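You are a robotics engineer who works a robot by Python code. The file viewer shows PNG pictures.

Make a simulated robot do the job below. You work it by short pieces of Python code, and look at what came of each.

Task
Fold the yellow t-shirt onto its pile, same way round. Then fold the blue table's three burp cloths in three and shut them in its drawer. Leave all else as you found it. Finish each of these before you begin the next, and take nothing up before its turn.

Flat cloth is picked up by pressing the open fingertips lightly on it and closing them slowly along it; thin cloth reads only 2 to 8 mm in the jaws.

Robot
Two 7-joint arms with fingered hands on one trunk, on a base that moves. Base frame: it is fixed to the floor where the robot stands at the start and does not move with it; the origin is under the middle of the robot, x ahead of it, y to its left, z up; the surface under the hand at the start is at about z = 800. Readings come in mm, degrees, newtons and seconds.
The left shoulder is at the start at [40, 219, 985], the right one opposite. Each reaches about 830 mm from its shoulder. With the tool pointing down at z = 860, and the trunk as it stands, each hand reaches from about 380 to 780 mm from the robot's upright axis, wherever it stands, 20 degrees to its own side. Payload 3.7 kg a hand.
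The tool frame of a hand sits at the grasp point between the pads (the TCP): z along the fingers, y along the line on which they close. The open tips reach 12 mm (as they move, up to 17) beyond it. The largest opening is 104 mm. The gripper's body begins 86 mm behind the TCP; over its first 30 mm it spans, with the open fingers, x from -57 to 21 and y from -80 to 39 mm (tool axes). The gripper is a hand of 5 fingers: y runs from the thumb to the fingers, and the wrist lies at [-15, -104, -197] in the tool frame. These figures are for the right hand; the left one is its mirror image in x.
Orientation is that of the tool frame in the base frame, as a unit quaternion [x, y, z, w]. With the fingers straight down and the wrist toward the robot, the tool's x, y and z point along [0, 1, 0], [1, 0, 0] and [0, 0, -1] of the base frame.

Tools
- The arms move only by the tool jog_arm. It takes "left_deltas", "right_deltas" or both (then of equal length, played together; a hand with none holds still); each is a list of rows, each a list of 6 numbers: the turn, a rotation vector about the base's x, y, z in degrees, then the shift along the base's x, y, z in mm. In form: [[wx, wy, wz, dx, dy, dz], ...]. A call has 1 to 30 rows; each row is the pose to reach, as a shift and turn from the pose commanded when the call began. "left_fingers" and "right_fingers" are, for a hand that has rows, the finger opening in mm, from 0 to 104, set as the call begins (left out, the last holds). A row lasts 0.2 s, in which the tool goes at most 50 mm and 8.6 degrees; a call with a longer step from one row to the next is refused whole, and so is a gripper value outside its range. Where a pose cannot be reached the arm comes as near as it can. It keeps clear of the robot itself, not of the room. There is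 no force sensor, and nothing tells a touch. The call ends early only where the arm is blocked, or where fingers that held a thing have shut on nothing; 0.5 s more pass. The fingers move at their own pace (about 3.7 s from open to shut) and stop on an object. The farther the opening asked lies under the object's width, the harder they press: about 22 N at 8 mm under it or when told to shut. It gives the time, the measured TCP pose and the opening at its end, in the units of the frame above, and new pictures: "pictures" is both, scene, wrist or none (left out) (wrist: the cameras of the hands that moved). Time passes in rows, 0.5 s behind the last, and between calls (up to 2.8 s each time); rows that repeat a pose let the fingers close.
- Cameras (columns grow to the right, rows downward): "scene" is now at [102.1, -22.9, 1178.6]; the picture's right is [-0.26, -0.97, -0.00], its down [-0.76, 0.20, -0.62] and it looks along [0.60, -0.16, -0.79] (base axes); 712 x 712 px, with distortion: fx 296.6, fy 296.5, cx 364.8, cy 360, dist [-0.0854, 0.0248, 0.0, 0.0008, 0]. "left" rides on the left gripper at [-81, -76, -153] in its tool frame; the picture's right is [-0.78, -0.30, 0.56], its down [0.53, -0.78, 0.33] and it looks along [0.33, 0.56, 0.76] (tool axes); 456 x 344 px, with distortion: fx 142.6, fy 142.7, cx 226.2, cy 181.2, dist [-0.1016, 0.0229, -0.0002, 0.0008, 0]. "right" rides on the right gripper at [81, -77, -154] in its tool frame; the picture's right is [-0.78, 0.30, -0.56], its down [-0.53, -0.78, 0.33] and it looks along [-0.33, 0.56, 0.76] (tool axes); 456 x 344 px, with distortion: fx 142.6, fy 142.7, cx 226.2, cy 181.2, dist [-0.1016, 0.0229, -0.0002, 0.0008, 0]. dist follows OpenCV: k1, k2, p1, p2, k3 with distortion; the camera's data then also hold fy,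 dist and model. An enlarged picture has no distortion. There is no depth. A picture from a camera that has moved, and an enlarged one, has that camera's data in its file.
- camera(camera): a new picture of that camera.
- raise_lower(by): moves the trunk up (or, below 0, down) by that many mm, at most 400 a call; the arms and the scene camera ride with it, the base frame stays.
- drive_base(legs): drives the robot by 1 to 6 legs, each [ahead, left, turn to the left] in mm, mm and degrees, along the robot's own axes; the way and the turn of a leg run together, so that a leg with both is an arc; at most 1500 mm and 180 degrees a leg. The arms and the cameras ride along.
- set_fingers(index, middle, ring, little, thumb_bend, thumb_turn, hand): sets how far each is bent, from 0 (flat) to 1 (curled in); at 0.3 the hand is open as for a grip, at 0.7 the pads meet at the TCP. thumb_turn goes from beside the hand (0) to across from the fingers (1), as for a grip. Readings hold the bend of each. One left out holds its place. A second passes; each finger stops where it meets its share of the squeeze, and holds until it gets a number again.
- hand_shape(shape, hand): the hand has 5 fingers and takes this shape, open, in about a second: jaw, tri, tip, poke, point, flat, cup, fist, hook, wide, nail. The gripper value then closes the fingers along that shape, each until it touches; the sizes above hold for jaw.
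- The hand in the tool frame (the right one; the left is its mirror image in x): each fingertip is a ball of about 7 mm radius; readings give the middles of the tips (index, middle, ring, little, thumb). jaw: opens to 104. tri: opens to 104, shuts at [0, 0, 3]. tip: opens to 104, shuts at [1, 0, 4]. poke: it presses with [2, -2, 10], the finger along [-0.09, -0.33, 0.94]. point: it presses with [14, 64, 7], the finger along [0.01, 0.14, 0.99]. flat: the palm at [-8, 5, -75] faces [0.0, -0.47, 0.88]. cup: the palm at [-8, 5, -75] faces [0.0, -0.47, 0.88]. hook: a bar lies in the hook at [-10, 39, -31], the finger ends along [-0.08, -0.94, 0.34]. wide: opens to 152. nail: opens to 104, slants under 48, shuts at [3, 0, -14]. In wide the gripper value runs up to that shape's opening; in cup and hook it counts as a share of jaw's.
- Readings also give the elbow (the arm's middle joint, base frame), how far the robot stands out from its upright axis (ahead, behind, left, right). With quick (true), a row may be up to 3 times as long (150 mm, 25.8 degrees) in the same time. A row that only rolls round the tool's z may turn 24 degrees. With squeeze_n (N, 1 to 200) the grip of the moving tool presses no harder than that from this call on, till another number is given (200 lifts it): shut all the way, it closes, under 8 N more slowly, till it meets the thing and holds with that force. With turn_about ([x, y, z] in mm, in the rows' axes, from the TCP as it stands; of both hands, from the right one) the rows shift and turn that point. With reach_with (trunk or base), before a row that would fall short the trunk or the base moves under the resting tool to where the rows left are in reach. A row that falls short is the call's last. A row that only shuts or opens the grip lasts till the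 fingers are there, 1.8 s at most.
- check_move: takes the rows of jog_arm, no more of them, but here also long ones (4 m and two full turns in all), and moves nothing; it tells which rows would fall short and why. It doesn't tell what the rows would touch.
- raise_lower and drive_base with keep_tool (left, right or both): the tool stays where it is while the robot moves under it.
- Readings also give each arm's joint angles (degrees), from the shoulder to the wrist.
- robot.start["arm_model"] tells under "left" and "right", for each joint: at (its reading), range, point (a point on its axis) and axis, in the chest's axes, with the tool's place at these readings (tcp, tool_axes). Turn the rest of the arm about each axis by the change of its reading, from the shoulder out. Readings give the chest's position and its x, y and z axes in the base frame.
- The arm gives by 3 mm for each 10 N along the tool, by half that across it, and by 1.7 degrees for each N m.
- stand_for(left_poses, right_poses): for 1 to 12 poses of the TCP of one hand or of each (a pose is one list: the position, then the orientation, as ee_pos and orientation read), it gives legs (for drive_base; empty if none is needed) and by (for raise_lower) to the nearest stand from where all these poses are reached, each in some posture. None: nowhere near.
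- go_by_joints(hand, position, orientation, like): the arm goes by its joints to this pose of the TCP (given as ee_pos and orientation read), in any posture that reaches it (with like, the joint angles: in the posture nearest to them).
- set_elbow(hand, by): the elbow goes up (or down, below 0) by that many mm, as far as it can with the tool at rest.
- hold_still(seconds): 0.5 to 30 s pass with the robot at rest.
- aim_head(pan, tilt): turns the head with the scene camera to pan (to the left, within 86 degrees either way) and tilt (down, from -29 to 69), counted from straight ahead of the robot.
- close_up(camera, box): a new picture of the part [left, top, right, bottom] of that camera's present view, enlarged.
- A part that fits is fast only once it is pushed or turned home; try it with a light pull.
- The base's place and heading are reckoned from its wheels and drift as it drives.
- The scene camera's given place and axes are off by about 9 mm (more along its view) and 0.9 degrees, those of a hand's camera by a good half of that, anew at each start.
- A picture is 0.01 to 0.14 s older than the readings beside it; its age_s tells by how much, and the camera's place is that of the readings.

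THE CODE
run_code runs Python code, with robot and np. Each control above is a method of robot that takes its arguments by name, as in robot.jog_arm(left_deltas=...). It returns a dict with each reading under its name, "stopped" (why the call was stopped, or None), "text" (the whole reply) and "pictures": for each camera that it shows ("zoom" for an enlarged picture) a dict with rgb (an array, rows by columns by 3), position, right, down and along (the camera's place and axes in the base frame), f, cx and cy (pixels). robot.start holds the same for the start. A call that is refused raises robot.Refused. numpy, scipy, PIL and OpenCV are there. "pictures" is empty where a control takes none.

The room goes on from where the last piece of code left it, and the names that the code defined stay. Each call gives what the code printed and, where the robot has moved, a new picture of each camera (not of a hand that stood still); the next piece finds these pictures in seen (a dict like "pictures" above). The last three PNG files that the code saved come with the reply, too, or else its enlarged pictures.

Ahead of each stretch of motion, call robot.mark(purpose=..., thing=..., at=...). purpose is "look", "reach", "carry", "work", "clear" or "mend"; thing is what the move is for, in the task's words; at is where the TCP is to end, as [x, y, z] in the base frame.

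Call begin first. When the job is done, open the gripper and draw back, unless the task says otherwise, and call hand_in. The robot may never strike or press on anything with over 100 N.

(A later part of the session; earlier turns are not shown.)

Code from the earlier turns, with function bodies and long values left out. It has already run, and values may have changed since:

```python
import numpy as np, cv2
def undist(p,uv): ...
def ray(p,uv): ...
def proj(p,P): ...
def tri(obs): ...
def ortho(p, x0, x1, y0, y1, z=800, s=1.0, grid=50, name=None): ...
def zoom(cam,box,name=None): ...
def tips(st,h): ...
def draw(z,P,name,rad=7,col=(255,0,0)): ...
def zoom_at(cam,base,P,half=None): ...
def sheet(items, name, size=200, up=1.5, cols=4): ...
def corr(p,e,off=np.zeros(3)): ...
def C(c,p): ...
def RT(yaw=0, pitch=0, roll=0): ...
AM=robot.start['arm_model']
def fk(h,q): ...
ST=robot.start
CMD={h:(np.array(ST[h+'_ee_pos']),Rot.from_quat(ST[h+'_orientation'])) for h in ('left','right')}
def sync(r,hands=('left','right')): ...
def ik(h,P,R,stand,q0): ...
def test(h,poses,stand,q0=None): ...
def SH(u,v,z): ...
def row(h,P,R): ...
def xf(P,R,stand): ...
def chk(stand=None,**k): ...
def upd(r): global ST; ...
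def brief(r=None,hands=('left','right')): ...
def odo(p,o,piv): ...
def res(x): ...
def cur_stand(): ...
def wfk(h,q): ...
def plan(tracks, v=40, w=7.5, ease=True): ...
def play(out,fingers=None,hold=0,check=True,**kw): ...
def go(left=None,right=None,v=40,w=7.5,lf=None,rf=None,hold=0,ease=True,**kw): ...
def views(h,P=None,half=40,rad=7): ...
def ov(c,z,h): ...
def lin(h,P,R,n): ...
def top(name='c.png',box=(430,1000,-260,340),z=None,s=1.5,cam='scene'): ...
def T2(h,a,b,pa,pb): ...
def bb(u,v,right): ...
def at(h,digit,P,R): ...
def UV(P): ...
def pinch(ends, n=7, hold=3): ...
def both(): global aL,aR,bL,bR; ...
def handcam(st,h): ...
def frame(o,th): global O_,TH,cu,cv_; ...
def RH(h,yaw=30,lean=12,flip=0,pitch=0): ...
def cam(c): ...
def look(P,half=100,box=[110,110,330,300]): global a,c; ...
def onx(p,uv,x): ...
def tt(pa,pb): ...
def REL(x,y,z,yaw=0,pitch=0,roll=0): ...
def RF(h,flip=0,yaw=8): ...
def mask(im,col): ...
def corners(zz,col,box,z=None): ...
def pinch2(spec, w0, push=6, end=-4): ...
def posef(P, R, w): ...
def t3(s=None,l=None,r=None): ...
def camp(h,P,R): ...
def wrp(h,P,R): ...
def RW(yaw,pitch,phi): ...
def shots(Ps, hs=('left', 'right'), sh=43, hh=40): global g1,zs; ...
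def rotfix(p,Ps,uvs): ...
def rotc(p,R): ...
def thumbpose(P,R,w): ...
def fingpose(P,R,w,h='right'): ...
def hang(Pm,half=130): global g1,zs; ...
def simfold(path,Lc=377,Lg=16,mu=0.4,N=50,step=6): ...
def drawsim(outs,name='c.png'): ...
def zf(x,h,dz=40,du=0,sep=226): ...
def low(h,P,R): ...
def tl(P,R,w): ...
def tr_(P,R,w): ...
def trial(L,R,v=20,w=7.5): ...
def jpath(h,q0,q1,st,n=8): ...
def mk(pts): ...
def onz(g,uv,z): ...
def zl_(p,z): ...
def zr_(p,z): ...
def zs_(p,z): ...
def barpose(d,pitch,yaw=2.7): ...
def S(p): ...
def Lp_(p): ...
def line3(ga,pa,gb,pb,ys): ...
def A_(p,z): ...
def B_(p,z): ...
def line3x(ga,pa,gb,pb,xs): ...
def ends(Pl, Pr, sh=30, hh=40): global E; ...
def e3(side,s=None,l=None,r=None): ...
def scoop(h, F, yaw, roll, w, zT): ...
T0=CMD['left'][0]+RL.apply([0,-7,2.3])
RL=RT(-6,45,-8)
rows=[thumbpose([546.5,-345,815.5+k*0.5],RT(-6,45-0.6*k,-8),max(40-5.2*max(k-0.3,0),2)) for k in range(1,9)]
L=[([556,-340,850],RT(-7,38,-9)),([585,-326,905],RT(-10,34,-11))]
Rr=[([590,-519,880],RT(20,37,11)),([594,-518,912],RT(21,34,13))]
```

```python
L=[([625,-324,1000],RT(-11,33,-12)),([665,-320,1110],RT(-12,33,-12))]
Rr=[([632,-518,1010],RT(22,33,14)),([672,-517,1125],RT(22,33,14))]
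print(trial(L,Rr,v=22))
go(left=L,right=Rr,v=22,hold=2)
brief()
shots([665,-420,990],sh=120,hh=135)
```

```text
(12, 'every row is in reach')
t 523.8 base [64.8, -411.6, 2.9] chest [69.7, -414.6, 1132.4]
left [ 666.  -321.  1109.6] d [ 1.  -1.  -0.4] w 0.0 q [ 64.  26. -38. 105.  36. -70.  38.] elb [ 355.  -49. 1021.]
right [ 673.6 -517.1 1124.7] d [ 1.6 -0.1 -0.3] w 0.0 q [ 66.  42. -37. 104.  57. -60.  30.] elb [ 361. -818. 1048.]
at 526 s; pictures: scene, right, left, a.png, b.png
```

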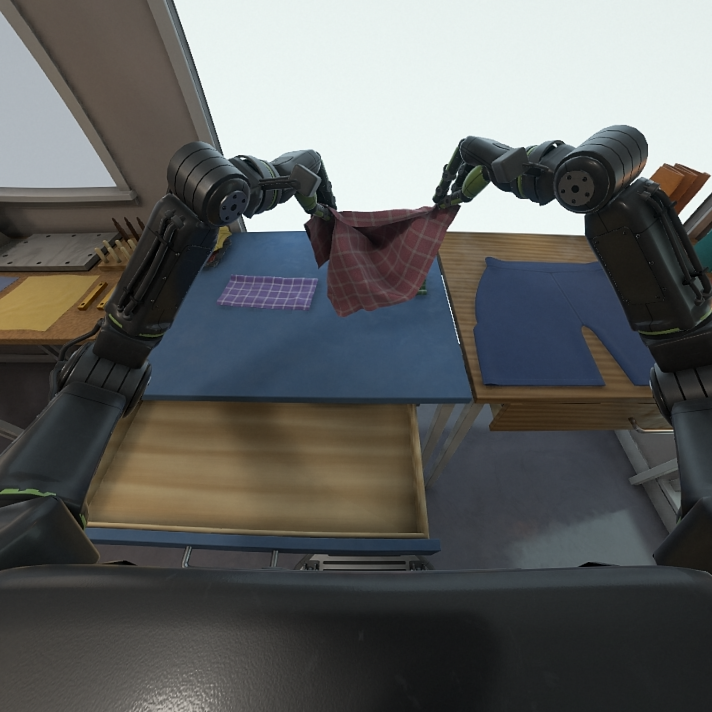

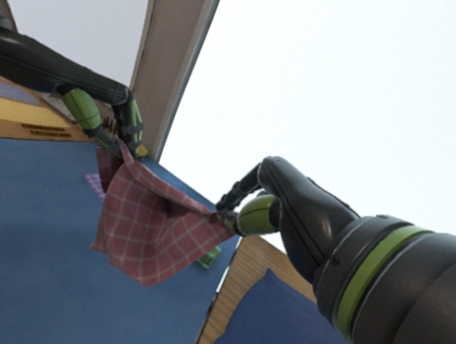

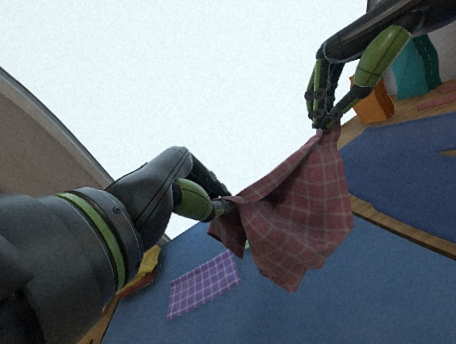

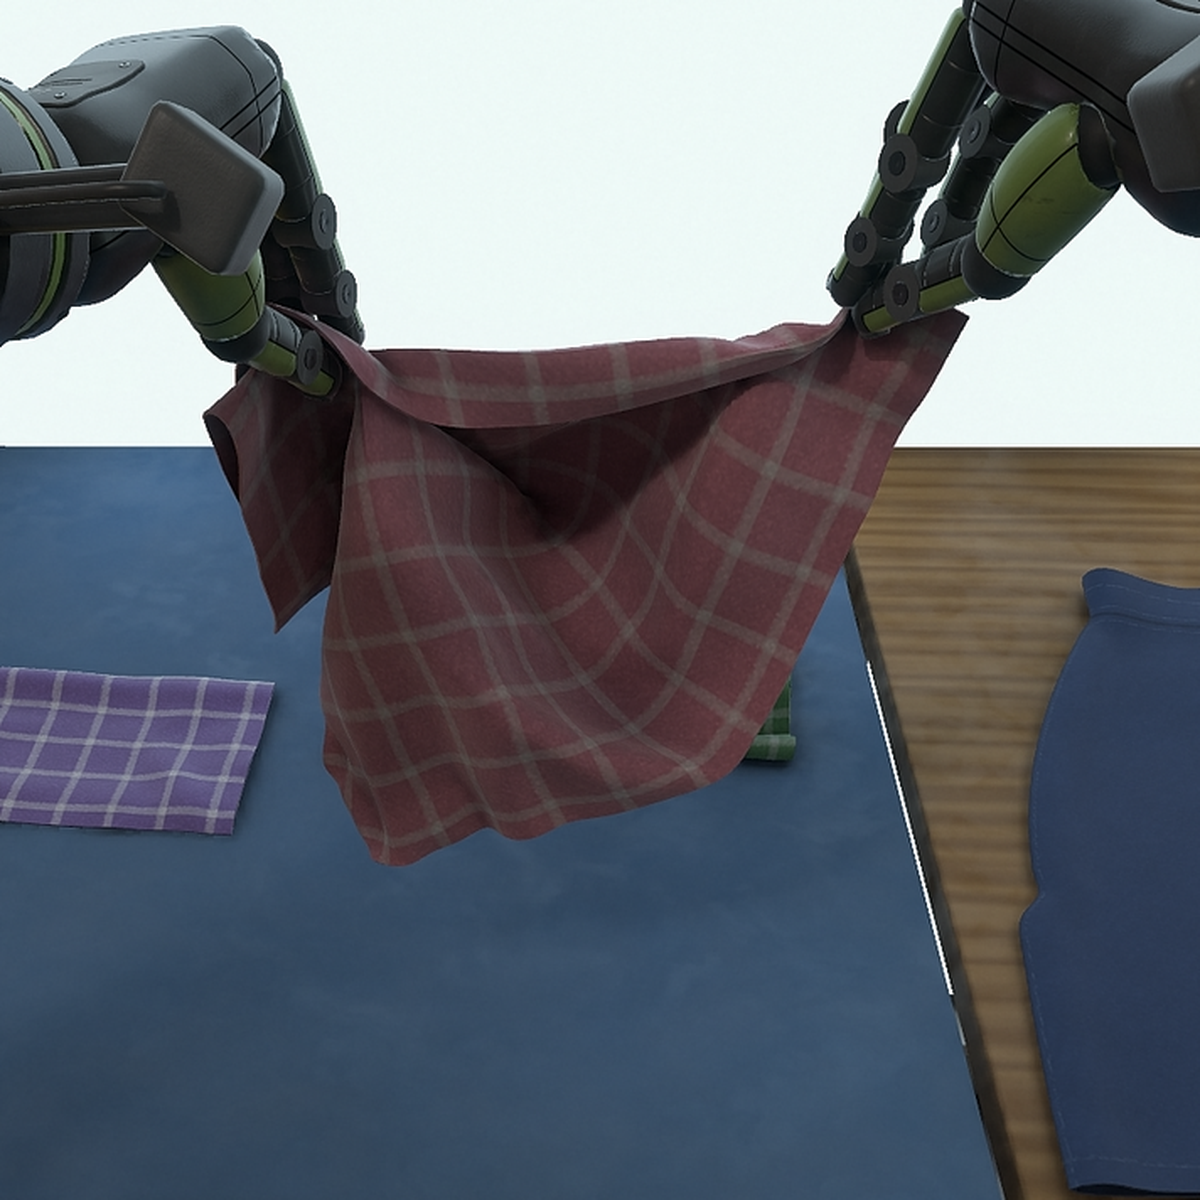

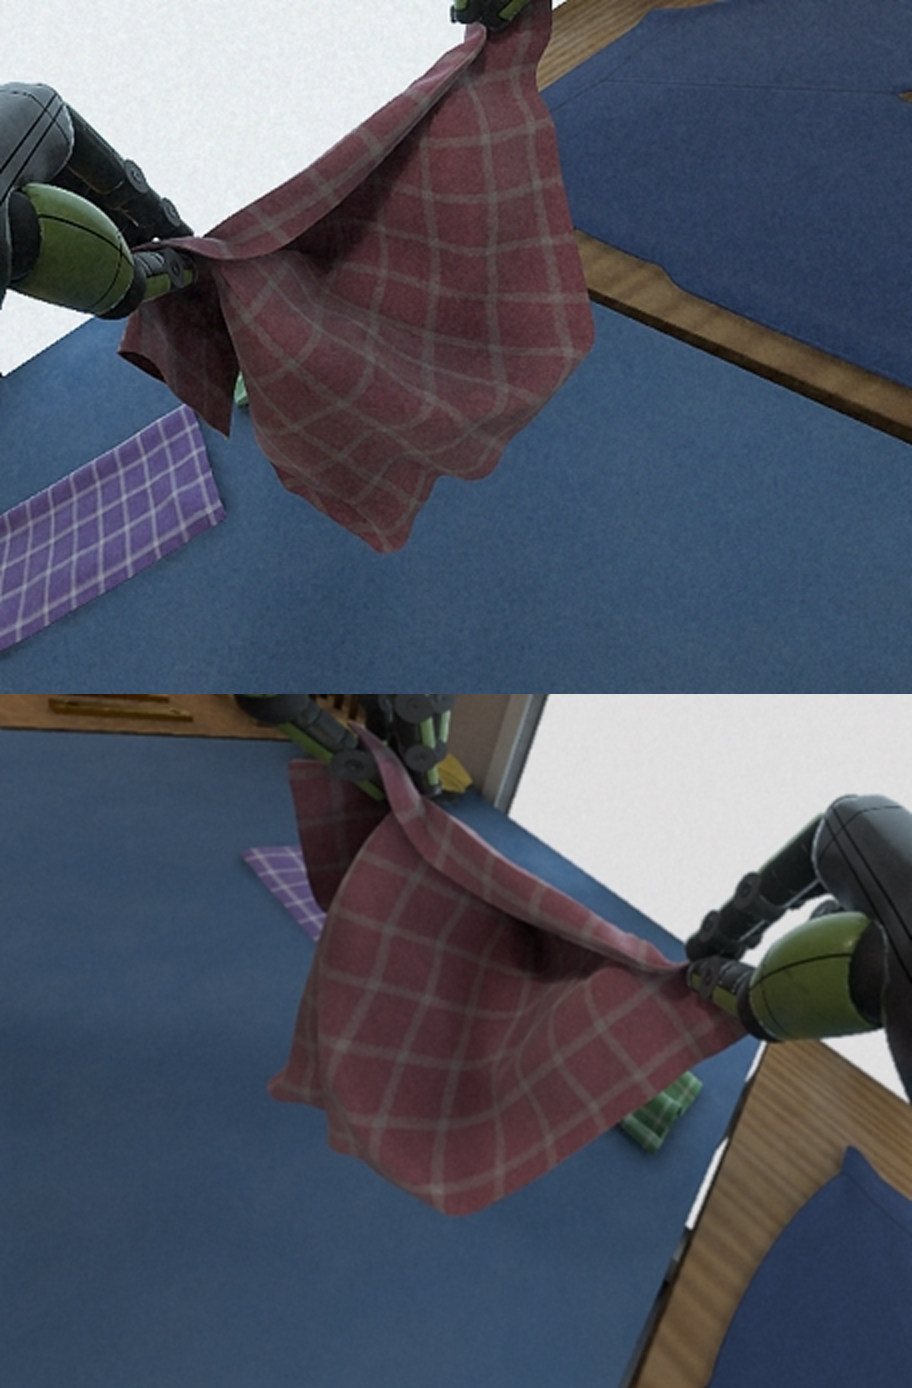

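```python
L=[([670,-360,1075],RT(-12,28,-32)),([676,-428,1058],RT(-10,22,-52))]
Rr=[([682,-505,1190],RT(22,33,8)),([690,-490,1238],RT(20,33,0))]
print(trial(L,Rr,v=20)); st=cur_stand(); test('left',L,st); test('right',Rr,st)
print([round(np.linalg.norm(camp('left',*a)-camp('right',*b))) for a,b in zip(L,Rr)],[round(np.linalg.norm(np.array(a[0])-b[0])) for a,b in zip(L,Rr)])
go(left=L,right=Rr,v=18)
P,R=CMD['left']
play({'left':[(P,R)]*4+lin('left',P+R.apply([0,0,-22]),R,4)},{'left':50},hold=2)
brief()
shots([680,-460,1060],sh=125,hh=135)
```

```text
(8, 'every row is in reach')
left [ 670 -360 1075] [ 63.  29. -44.  96.  55. -52.  39.] err 0.0 elbow [ 348.  -37. 1017.]
left [ 676 -428 1058] [ 62.  22. -48.  85.  70. -39.  38.] err 0.0 elbow [ 360.  -71. 1005.]
right [ 682 -505 1190] [ 86.  41. -53.  98.  59. -62.  36.] err 0.0 elbow [ 380. -813. 1128.]
right [ 690 -490 1238] [101.  36. -65.  93.  56. -67.  41.] err 0.0 elbow [ 389. -789. 1194.]
[214, 201] [185, 191]
t 531.3 base [64.8, -411.6, 2.9] chest [70.1, -414.4, 1132.4]
left [ 674.9 -410.8 1070.2] d [ 0.9 -0.8 -0.4] w 50.2 q [ 55.  16. -31.  87.  65. -52.  32.] elb [ 353. -102.  972.]
right [ 691.7 -489.6 1237.2] d [ 1.7  0.4 -0.8] w 0.0 q [ 89.  29. -45.  93.  46. -78.  32.] elb [ 411. -754. 1141.]
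at 533 s; pictures: scene, right, left, a.png, b.png
```

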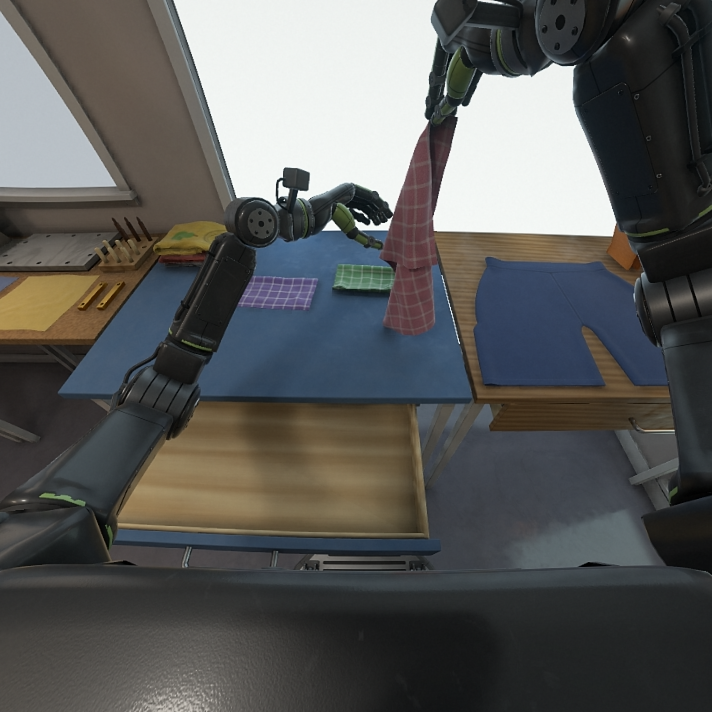

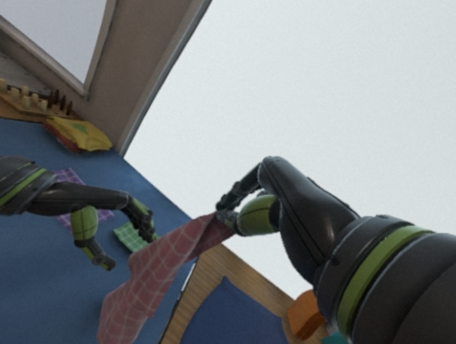

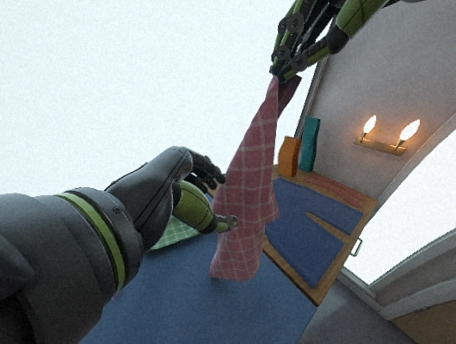

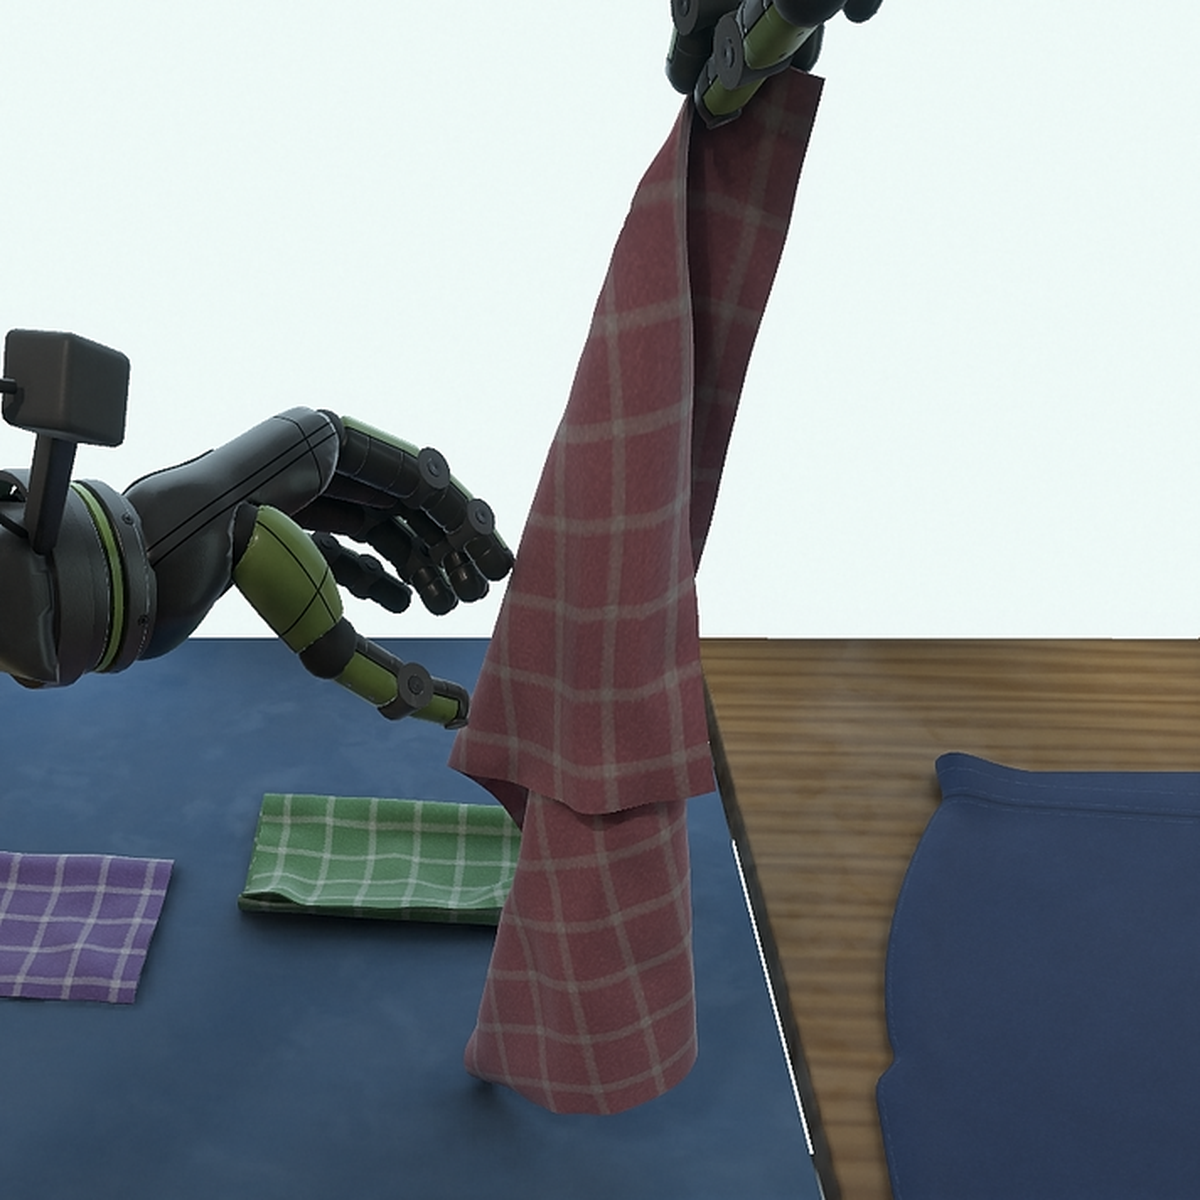

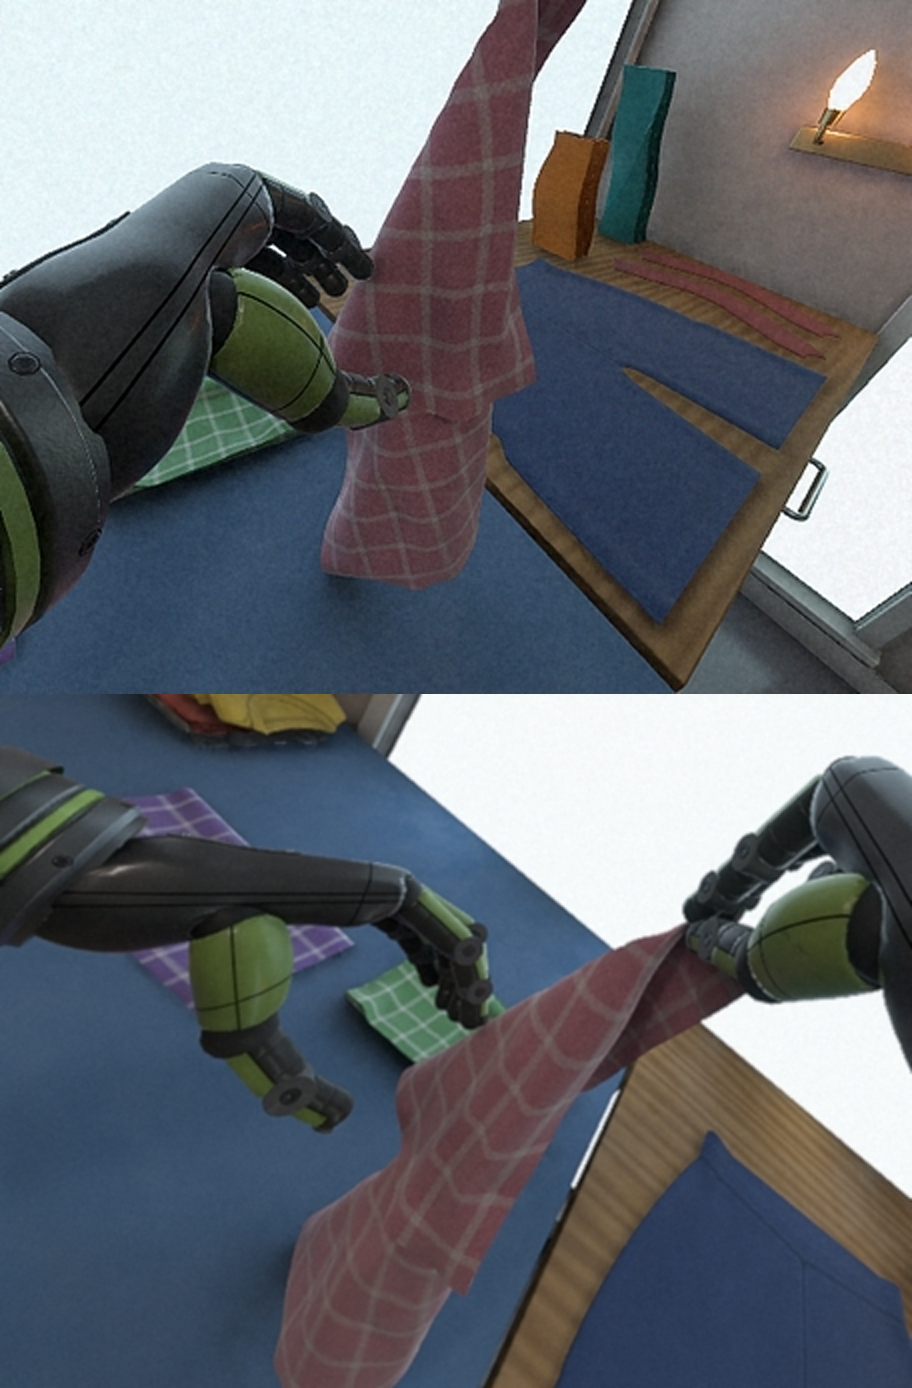

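```python
shots([660,-470,1040],sh=60,hh=70)
```

```text
at 533 s; pictures: a.png, b.png
```

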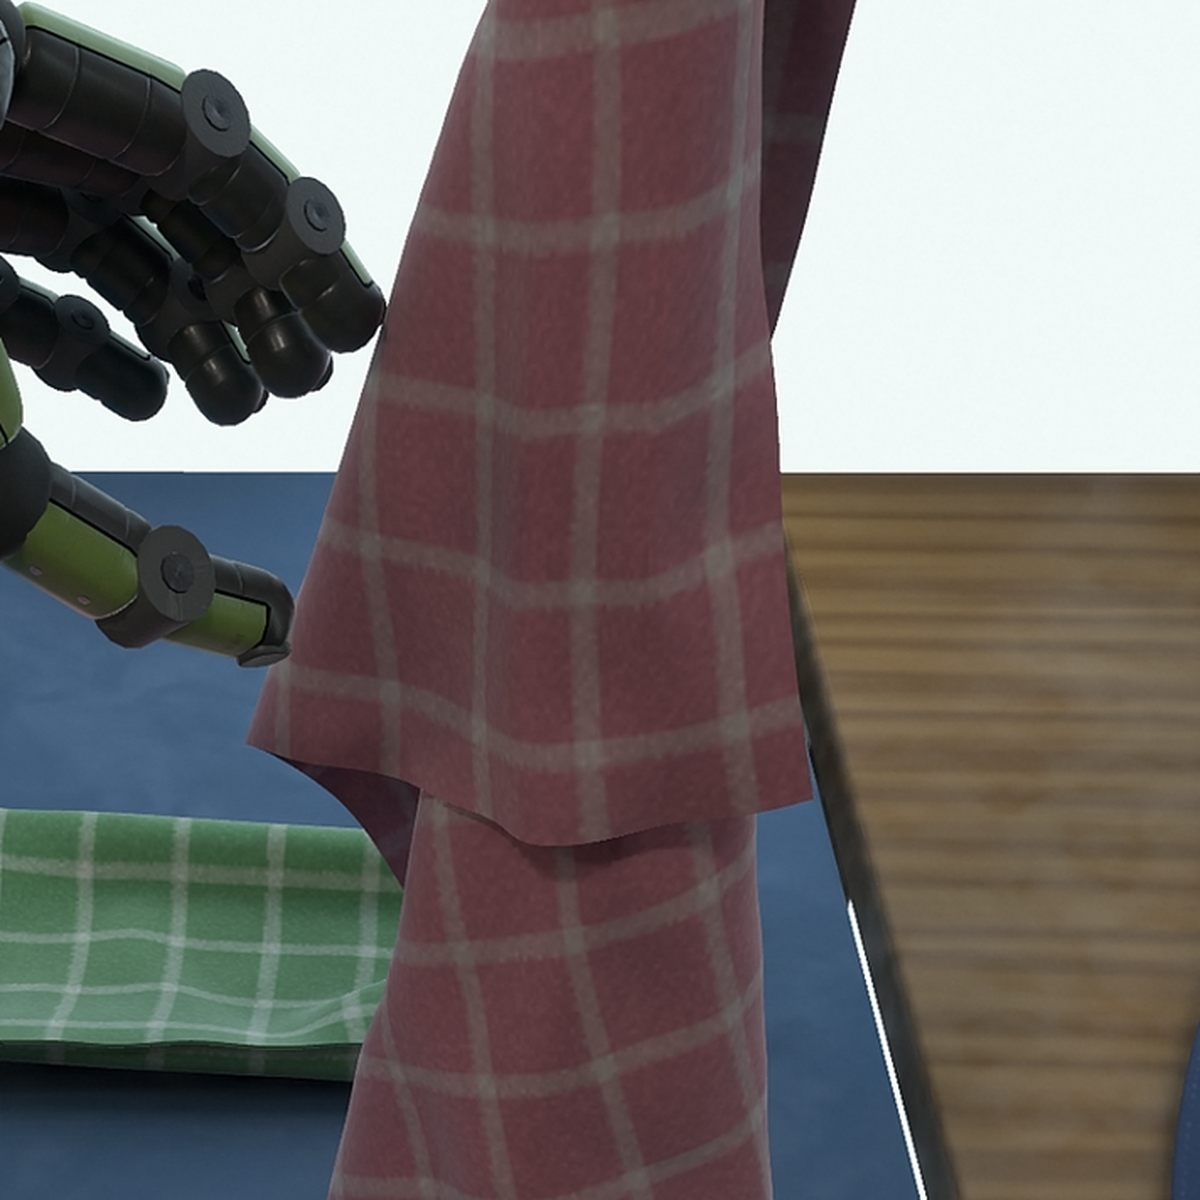

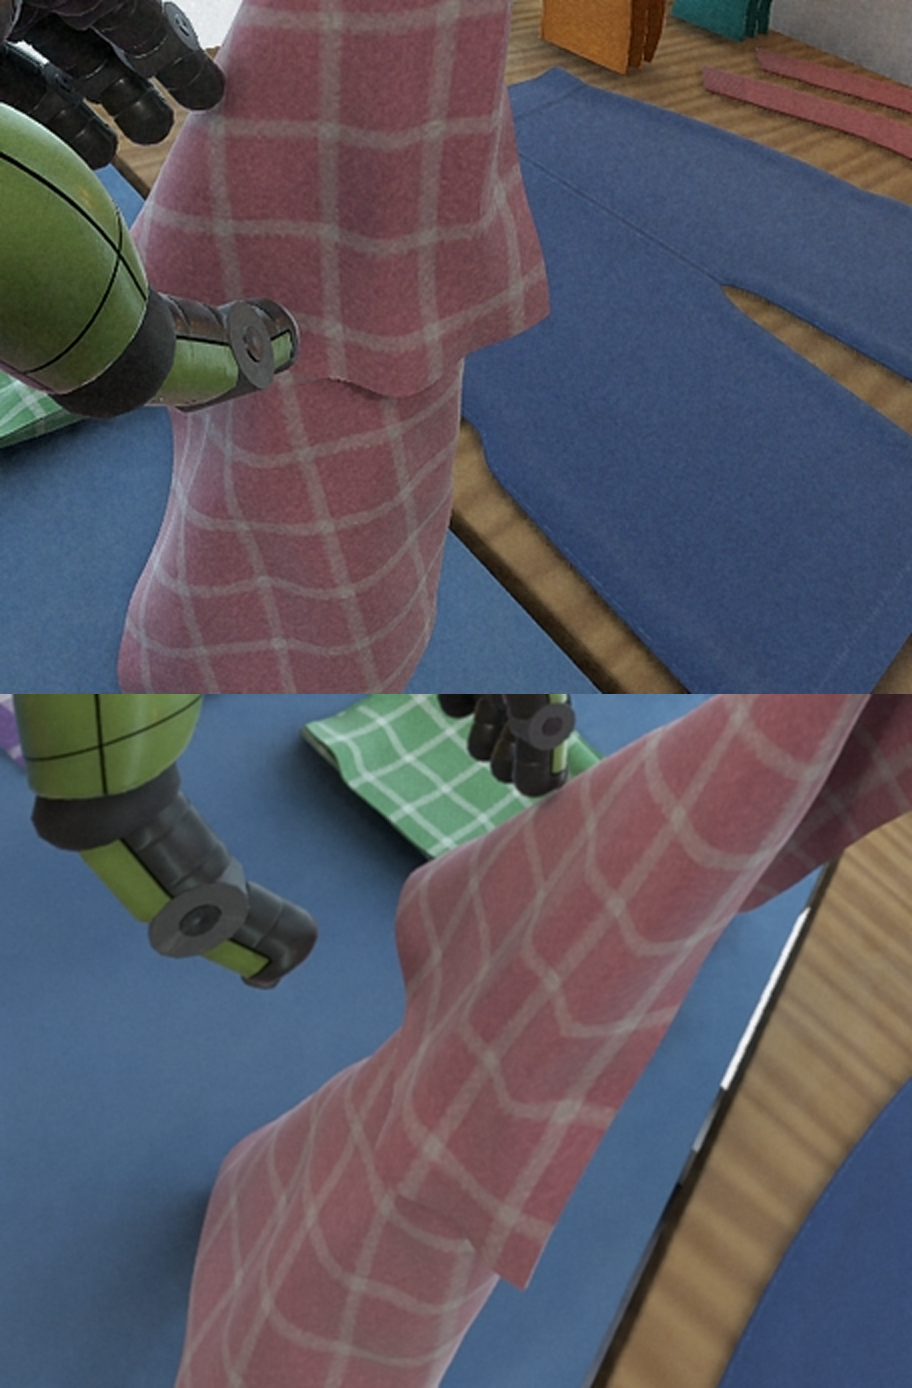

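```python
for nm,s_,l_,r_ in [('corner',(812,798),(549,315),(525,1288)),('X11',(733,728),(517,290),(507,1212)),('X21',(716,556),(498,208),(566,1108)),('X12',(588,757),(431,336),(433,1152)),('X22',(581,595),(426,238),(490,1060)),('X13',(483,733),(334,336),None),('edge s2',(783,535),(513,182),(612,1117)),('edge s1',(802,712),(541,268),(548,1232)),('body',(708,885),None,None),('body2',(572,938),(394,435),None)]:
    if l_ or r_: print(nm,t3(s=s_,l=l_,r=r_))
print('l thumb',t3(s=(250,612),l=(275,330),r=(278,935)),tips(ST,'left')[4].round(0))
```

```text
corner (array([ 643.4, -519.9, 1020.5]), [2.0, 2.1, 1.6])
X11 (array([ 646.5, -503. , 1033.2]), [2.2, 2.3, 1.2])
X21 (array([ 657.6, -496.2, 1059. ]), [1.4, 0.3, 1.5])
X12 (array([ 651. , -477.9, 1022.5]), [2.2, 1.9, 2.2])
X22 (array([ 659. , -473.1, 1051.7]), [2.3, 2.0, 1.6])
X13 (array([ 667.9, -457.5, 1016.5]), [1.2, 1.2])
edge s2 (array([ 662.4, -508. , 1060.7]), [1.0, 0.7, 1.5])
edge s1 (array([ 648.2, -515. , 1035.7]), [1.7, 2.5, 1.4])
body2 (array([ 654.2, -479.3,  979.2]), [1.5, 1.5])
l thumb (array([ 646.6, -412.2, 1054.9]), [3.3, 2.6, 1.3]) [ 645. -408. 1056.]
at 533 s; pictures: none, as the robot has not moved
```

```python
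st=cur_stand()
Rr=[([705,-470,1258],RT(-15,28,0)),([725,-440,1262],RT(-50,22,0))]
L=[([610,-360,1085],RT(35,12,-60)),([610,-385,1090],RT(80,0,-65))]
print(trial(L,Rr,v=20)); test('left',L+[([690,-405,1065],RT(80,0,-65))],st); test('right',Rr,st)
for a,b in zip(L,Rr): print('camL',camp('left',*a).round(),'wrL',wrp('left',*a).round(),'camR',camp('right',*b).round(),'wrR',wrp('right',*b).round())
```

```text
(14, 'right hand would fall short: row 13, 14 (row 13: the arm is stretched; short by 5.0 mm and 5.0 degrees; the last pose is in reach with the trunk moved by 100.0 mm; with r')
left [ 610 -360 1085] [ 47.  17. -37. 123.   6. -83.  97.] err 0.0 elbow [326. -99. 934.]
left [ 610 -385 1090] [  46.  -17.  -43.  103.  -49. -110.  114.] err 0.0 elbow [ 327. -286.  935.]
left [ 690 -405 1065] [  56.  -14.  -46.   83.  -36. -102.  130.] err 0.0 elbow [ 361. -267.  973.]
right [ 705 -470 1258] [119.  16. -87.  74.  52. -89.  70.] err 0.0 elbow [ 394. -682. 1287.]
right [ 725 -440 1262] [118. -23. -75.   8.  30. -98.  67.] err 19.9 elbow [ 362. -474. 1270.]
camL [ 470. -345. 1213.] wrL [ 410. -283. 1147.] camR [ 590. -355. 1358.] wrR [ 523. -437. 1383.]
camL [ 493. -443. 1228.] wrL [ 410. -455. 1160.] camR [ 704. -289. 1376.] wrR [ 604. -319. 1406.]
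at 533 s; pictures: scene
```

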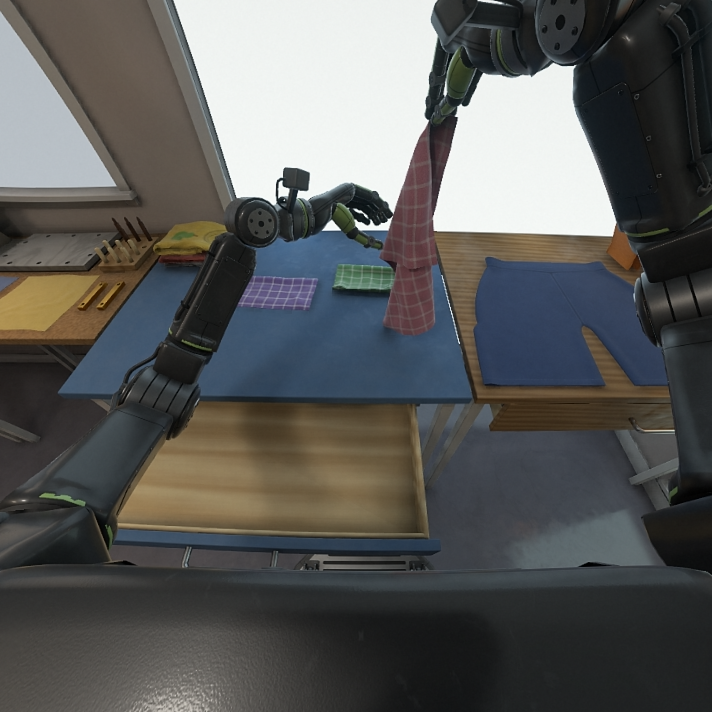

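```python
st=cur_stand()
qr=np.array(ST['right_joint angles']); ql=np.array(ST['left_joint angles'])
def margin(h,q):
    rg=np.array(AM[h]['range']); return np.minimum(q-rg[:,0],rg[:,1]-q)
res=[]
for x in (640,690):
  for y in (-440,-490):
    for yaw in (-35,-50):
      for p,ro in ((22,0),(5,10),(20,20)):
        q,e,el=ik('right',[x,y,1258],RT(yaw,p,ro),st,np.array([119,16,-87,74,52,-89,70.])); 
        print('R',x,y,yaw,p,ro,q.round(),round(e,1),margin('right',q).min().round())
for x in (610,660):
  for y in (-400,-450):
    for h_ in (-25,-10):
      for tilt in (25,40):
        q,e,el=ik('left',[x,y,1065],RT(90+h_,0,-90+tilt),st,np.array([56,-14,-46,83,-36,-102,130.]))
        print('L',x,y,h_,tilt,q.round(),round(e,1),margin('left',q).min().round())
```

```text
R 640 -440 -35 22 0 [ 134.    2. -106.   66.   76. -101.   88.] 0.0 14.0
R 640 -440 -35 5 10 [132.   8. -99.  62.  86. -97.  88.] 0.0 18.0
R 640 -440 -35 20 20 [131.  16. -97.  84.  69. -93. 104.] 0.0 22.0
R 640 -440 -50 22 0 [ 132.   -9. -110.   49.   77. -110.   90.] 0.0 5.0
R 640 -440 -50 5 10 [ 133.    0. -105.   52.   88. -104.   96.] 0.0 11.0
R 640 -440 -50 20 20 [ 135.    6. -105.   75.   75. -100.  112.] 0.0 15.0
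R 640 -490 -35 22 0 [ 135.   10. -107.   74.   75. -100.   88.] 0.0 15.0
R 640 -490 -35 5 10 [ 133.   16. -100.   69.   85.  -97.   87.] 0.0 18.0
R 640 -490 -35 20 20 [131.  24. -96.  90.  67. -93. 101.] 0.0 22.0
R 640 -490 -50 22 0 [ 135.    1. -113.   61.   80. -107.   93.] 0.0 8.0
R 640 -490 -50 5 10 [ 135.    9. -106.   61.   88. -103.   96.] 0.0 12.0
R 640 -490 -50 20 20 [ 136.   15. -105.   82.   73.  -99.  111.] 0.0 16.0
R 690 -440 -35 22 0 [ 126.   -3. -100.   50.   65.  -99.   78.] 0.0 16.0
R 690 -440 -35 5 10 [125.   1. -94.  44.  77. -96.  77.] 0.0 19.0
R 690 -440 -35 20 20 [125.  13. -94.  72.  63. -90.  96.] 0.0 25.0
R 690 -440 -50 22 0 [ 120.  -19.  -91.   19.   49. -106.   72.] 0.0 4.0
R 690 -440 -50 5 10 [ 124.   -9.  -94.   27.   71. -103.   81.] 0.0 12.0
R 690 -440 -50 20 20 [ 128.    3. -101.   61.   66.  -98.  104.] 0.0 17.0
R 690 -490 -35 22 0 [ 128.    7. -102.   60.   67.  -98.   80.] 0.0 17.0
R 690 -490 -35 5 10 [127.  10. -96.  53.  78. -95.  77.] 0.0 20.0
R 690 -490 -35 20 20 [125.  21. -93.  79.  62. -90.  94.] 0.0 25.0
R 690 -490 -50 22 0 [ 126.   -4. -105.   42.   65. -106.   81.] 0.0 9.0
R 690 -490 -50 5 10 [ 127.    2. -100.   42.   78. -102.   85.] 0.0 13.0
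R 690 -490 -50 20 20 [ 129.   12. -102.   70.   66.  -97.  104.] 0.0 18.0
L 610 -400 -25 25 [  42.   -9.  -44.  112.  -34. -102.  112.] 0.0 13.0
L 610 -400 -25 40 [  50.  -13.  -40.  105.  -28. -115.  103.] 0.0 0.0
L 610 -400 -10 25 [  43.  -17.  -45.  101.  -50. -108.  118.] 0.0 6.0
L 610 -400 -10 40 [  48.  -23.  -38.   95.  -48. -115.  105.] 5.8 0.0
L 610 -450 -25 25 [  46.  -13.  -50.  104.  -34. -104.  119.] 0.0 10.0
L 610 -450 -25 40 [  54.  -17.  -45.   97.  -28. -115.  109.] 0.0 0.0
L 610 -450 -10 25 [  48.  -21.  -51.   92.  -47. -111.  125.] 0.0 2.0
L 610 -450 -10 40 [  52.  -23.  -44.   88.  -41. -115.  115.] 23.4 0.0
L 660 -400 -25 25 [ 49.  -6. -44. 102. -26. -97. 119.] 0.0 17.0
L 660 -400 -25 40 [  60.   -6.  -46.   94.  -13. -110.  114.] 0.0 5.0
L 660 -400 -10 25 [  51.  -14.  -45.   91.  -41. -105.  125.] 0.0 9.0
L 660 -400 -10 40 [  59.  -17.  -42.   84.  -31. -115.  117.] 0.0 0.0
L 660 -450 -25 25 [ 54. -10. -51.  94. -26. -99. 126.] 0.0 13.0
L 660 -450 -25 40 [  70.   -7.  -58.   86.   -1. -111.  129.] 0.0 4.0
L 660 -450 -10 25 [  57.  -18.  -51.   81.  -36. -108.  133.] 0.0 5.0
L 660 -450 -10 40 [  64.  -22.  -46.   74.  -27. -115.  124.] 0.0 0.0
at 533 s; pictures: none, as the robot has not moved
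```

```python
Rr=[([690,-480,1258],RT(-12,26,8)),([690,-465,1260],RT(-45,18,16))]
L=[([622,-372,1078],RT(25,10,-62)),([590,-385,1078],RT(62,0,-72))]
print(trial(L,Rr,v=20))
go(left=L,right=Rr,v=20,w=6.5,hold=3)
brief()
shots([660,-430,1070],sh=85,hh=110)
```

```text
(11, 'every row is in reach')
t 536.3 base [64.8, -411.6, 2.9] chest [69.2, -414.0, 1133.4]
left [ 591.  -385.  1077.8] d [ 1.   0.  -0.2] w 50.0 q [  47.    4.  -52.  121.  -25. -104.  125.] elb [ 334. -174.  926.]
right [ 691.5 -464.9 1259. ] d [ 1.5  0.1 -1. ] w 0.0 q [ 112.    6.  -70.   63.   38. -110.   86.] elb [ 411. -628. 1259.]
at 538 s; pictures: scene, right, left, a.png, b.png
```

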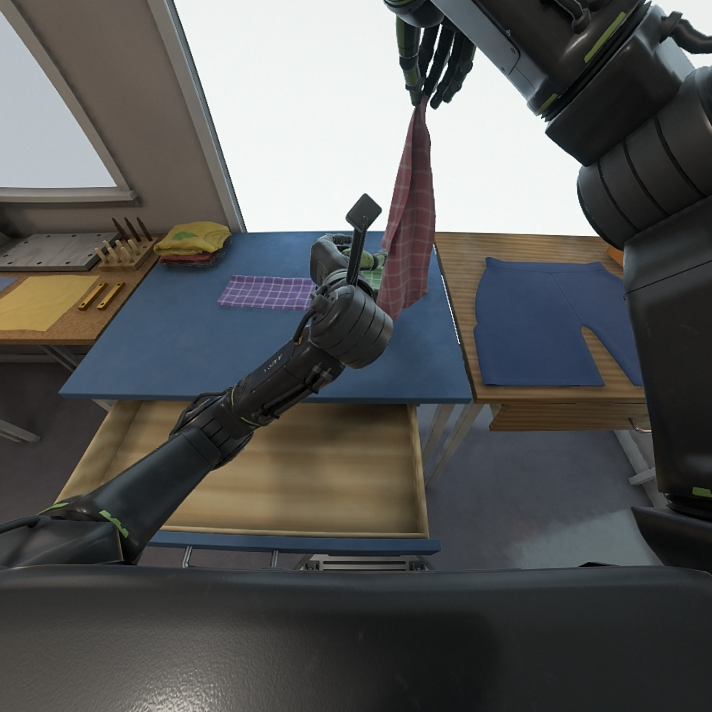

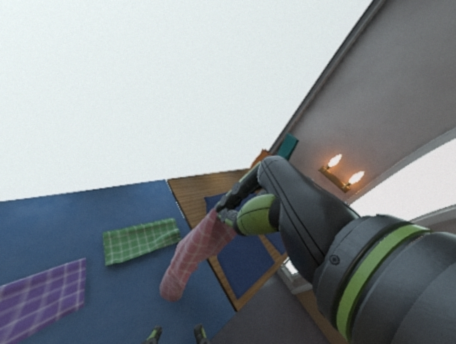

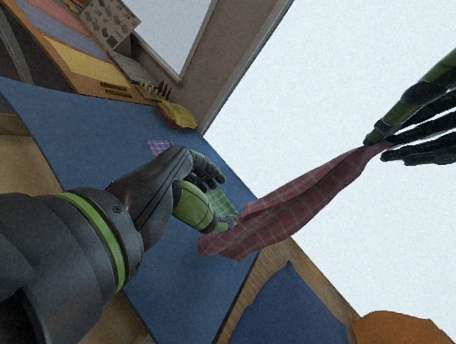

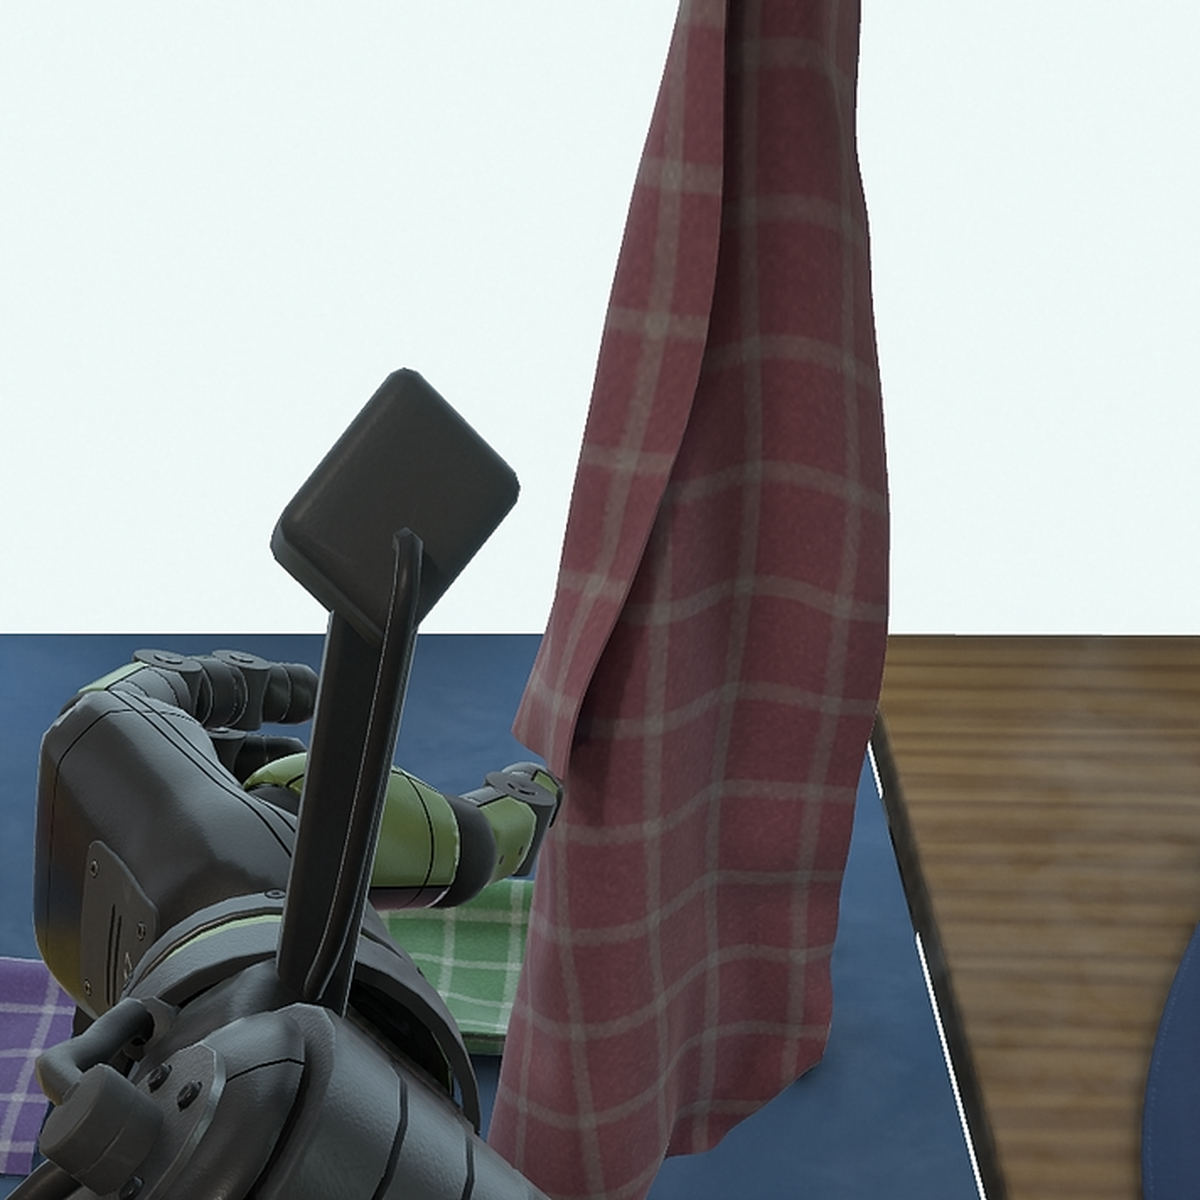

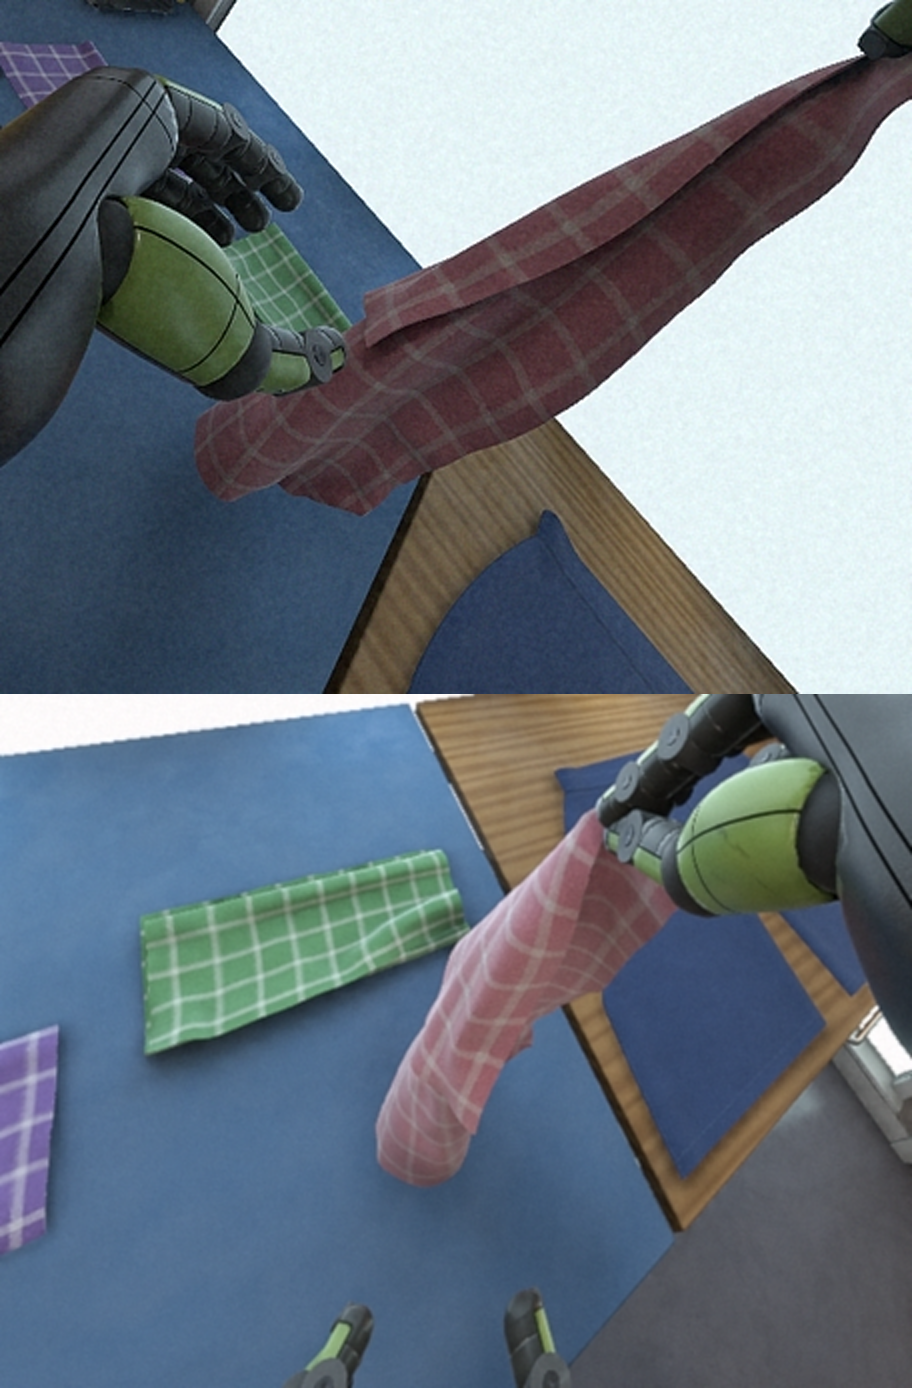

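```python
shots([650,-440,1065],sh=45,hh=50)
```

```text
at 539 s; pictures: a.png, b.png
```

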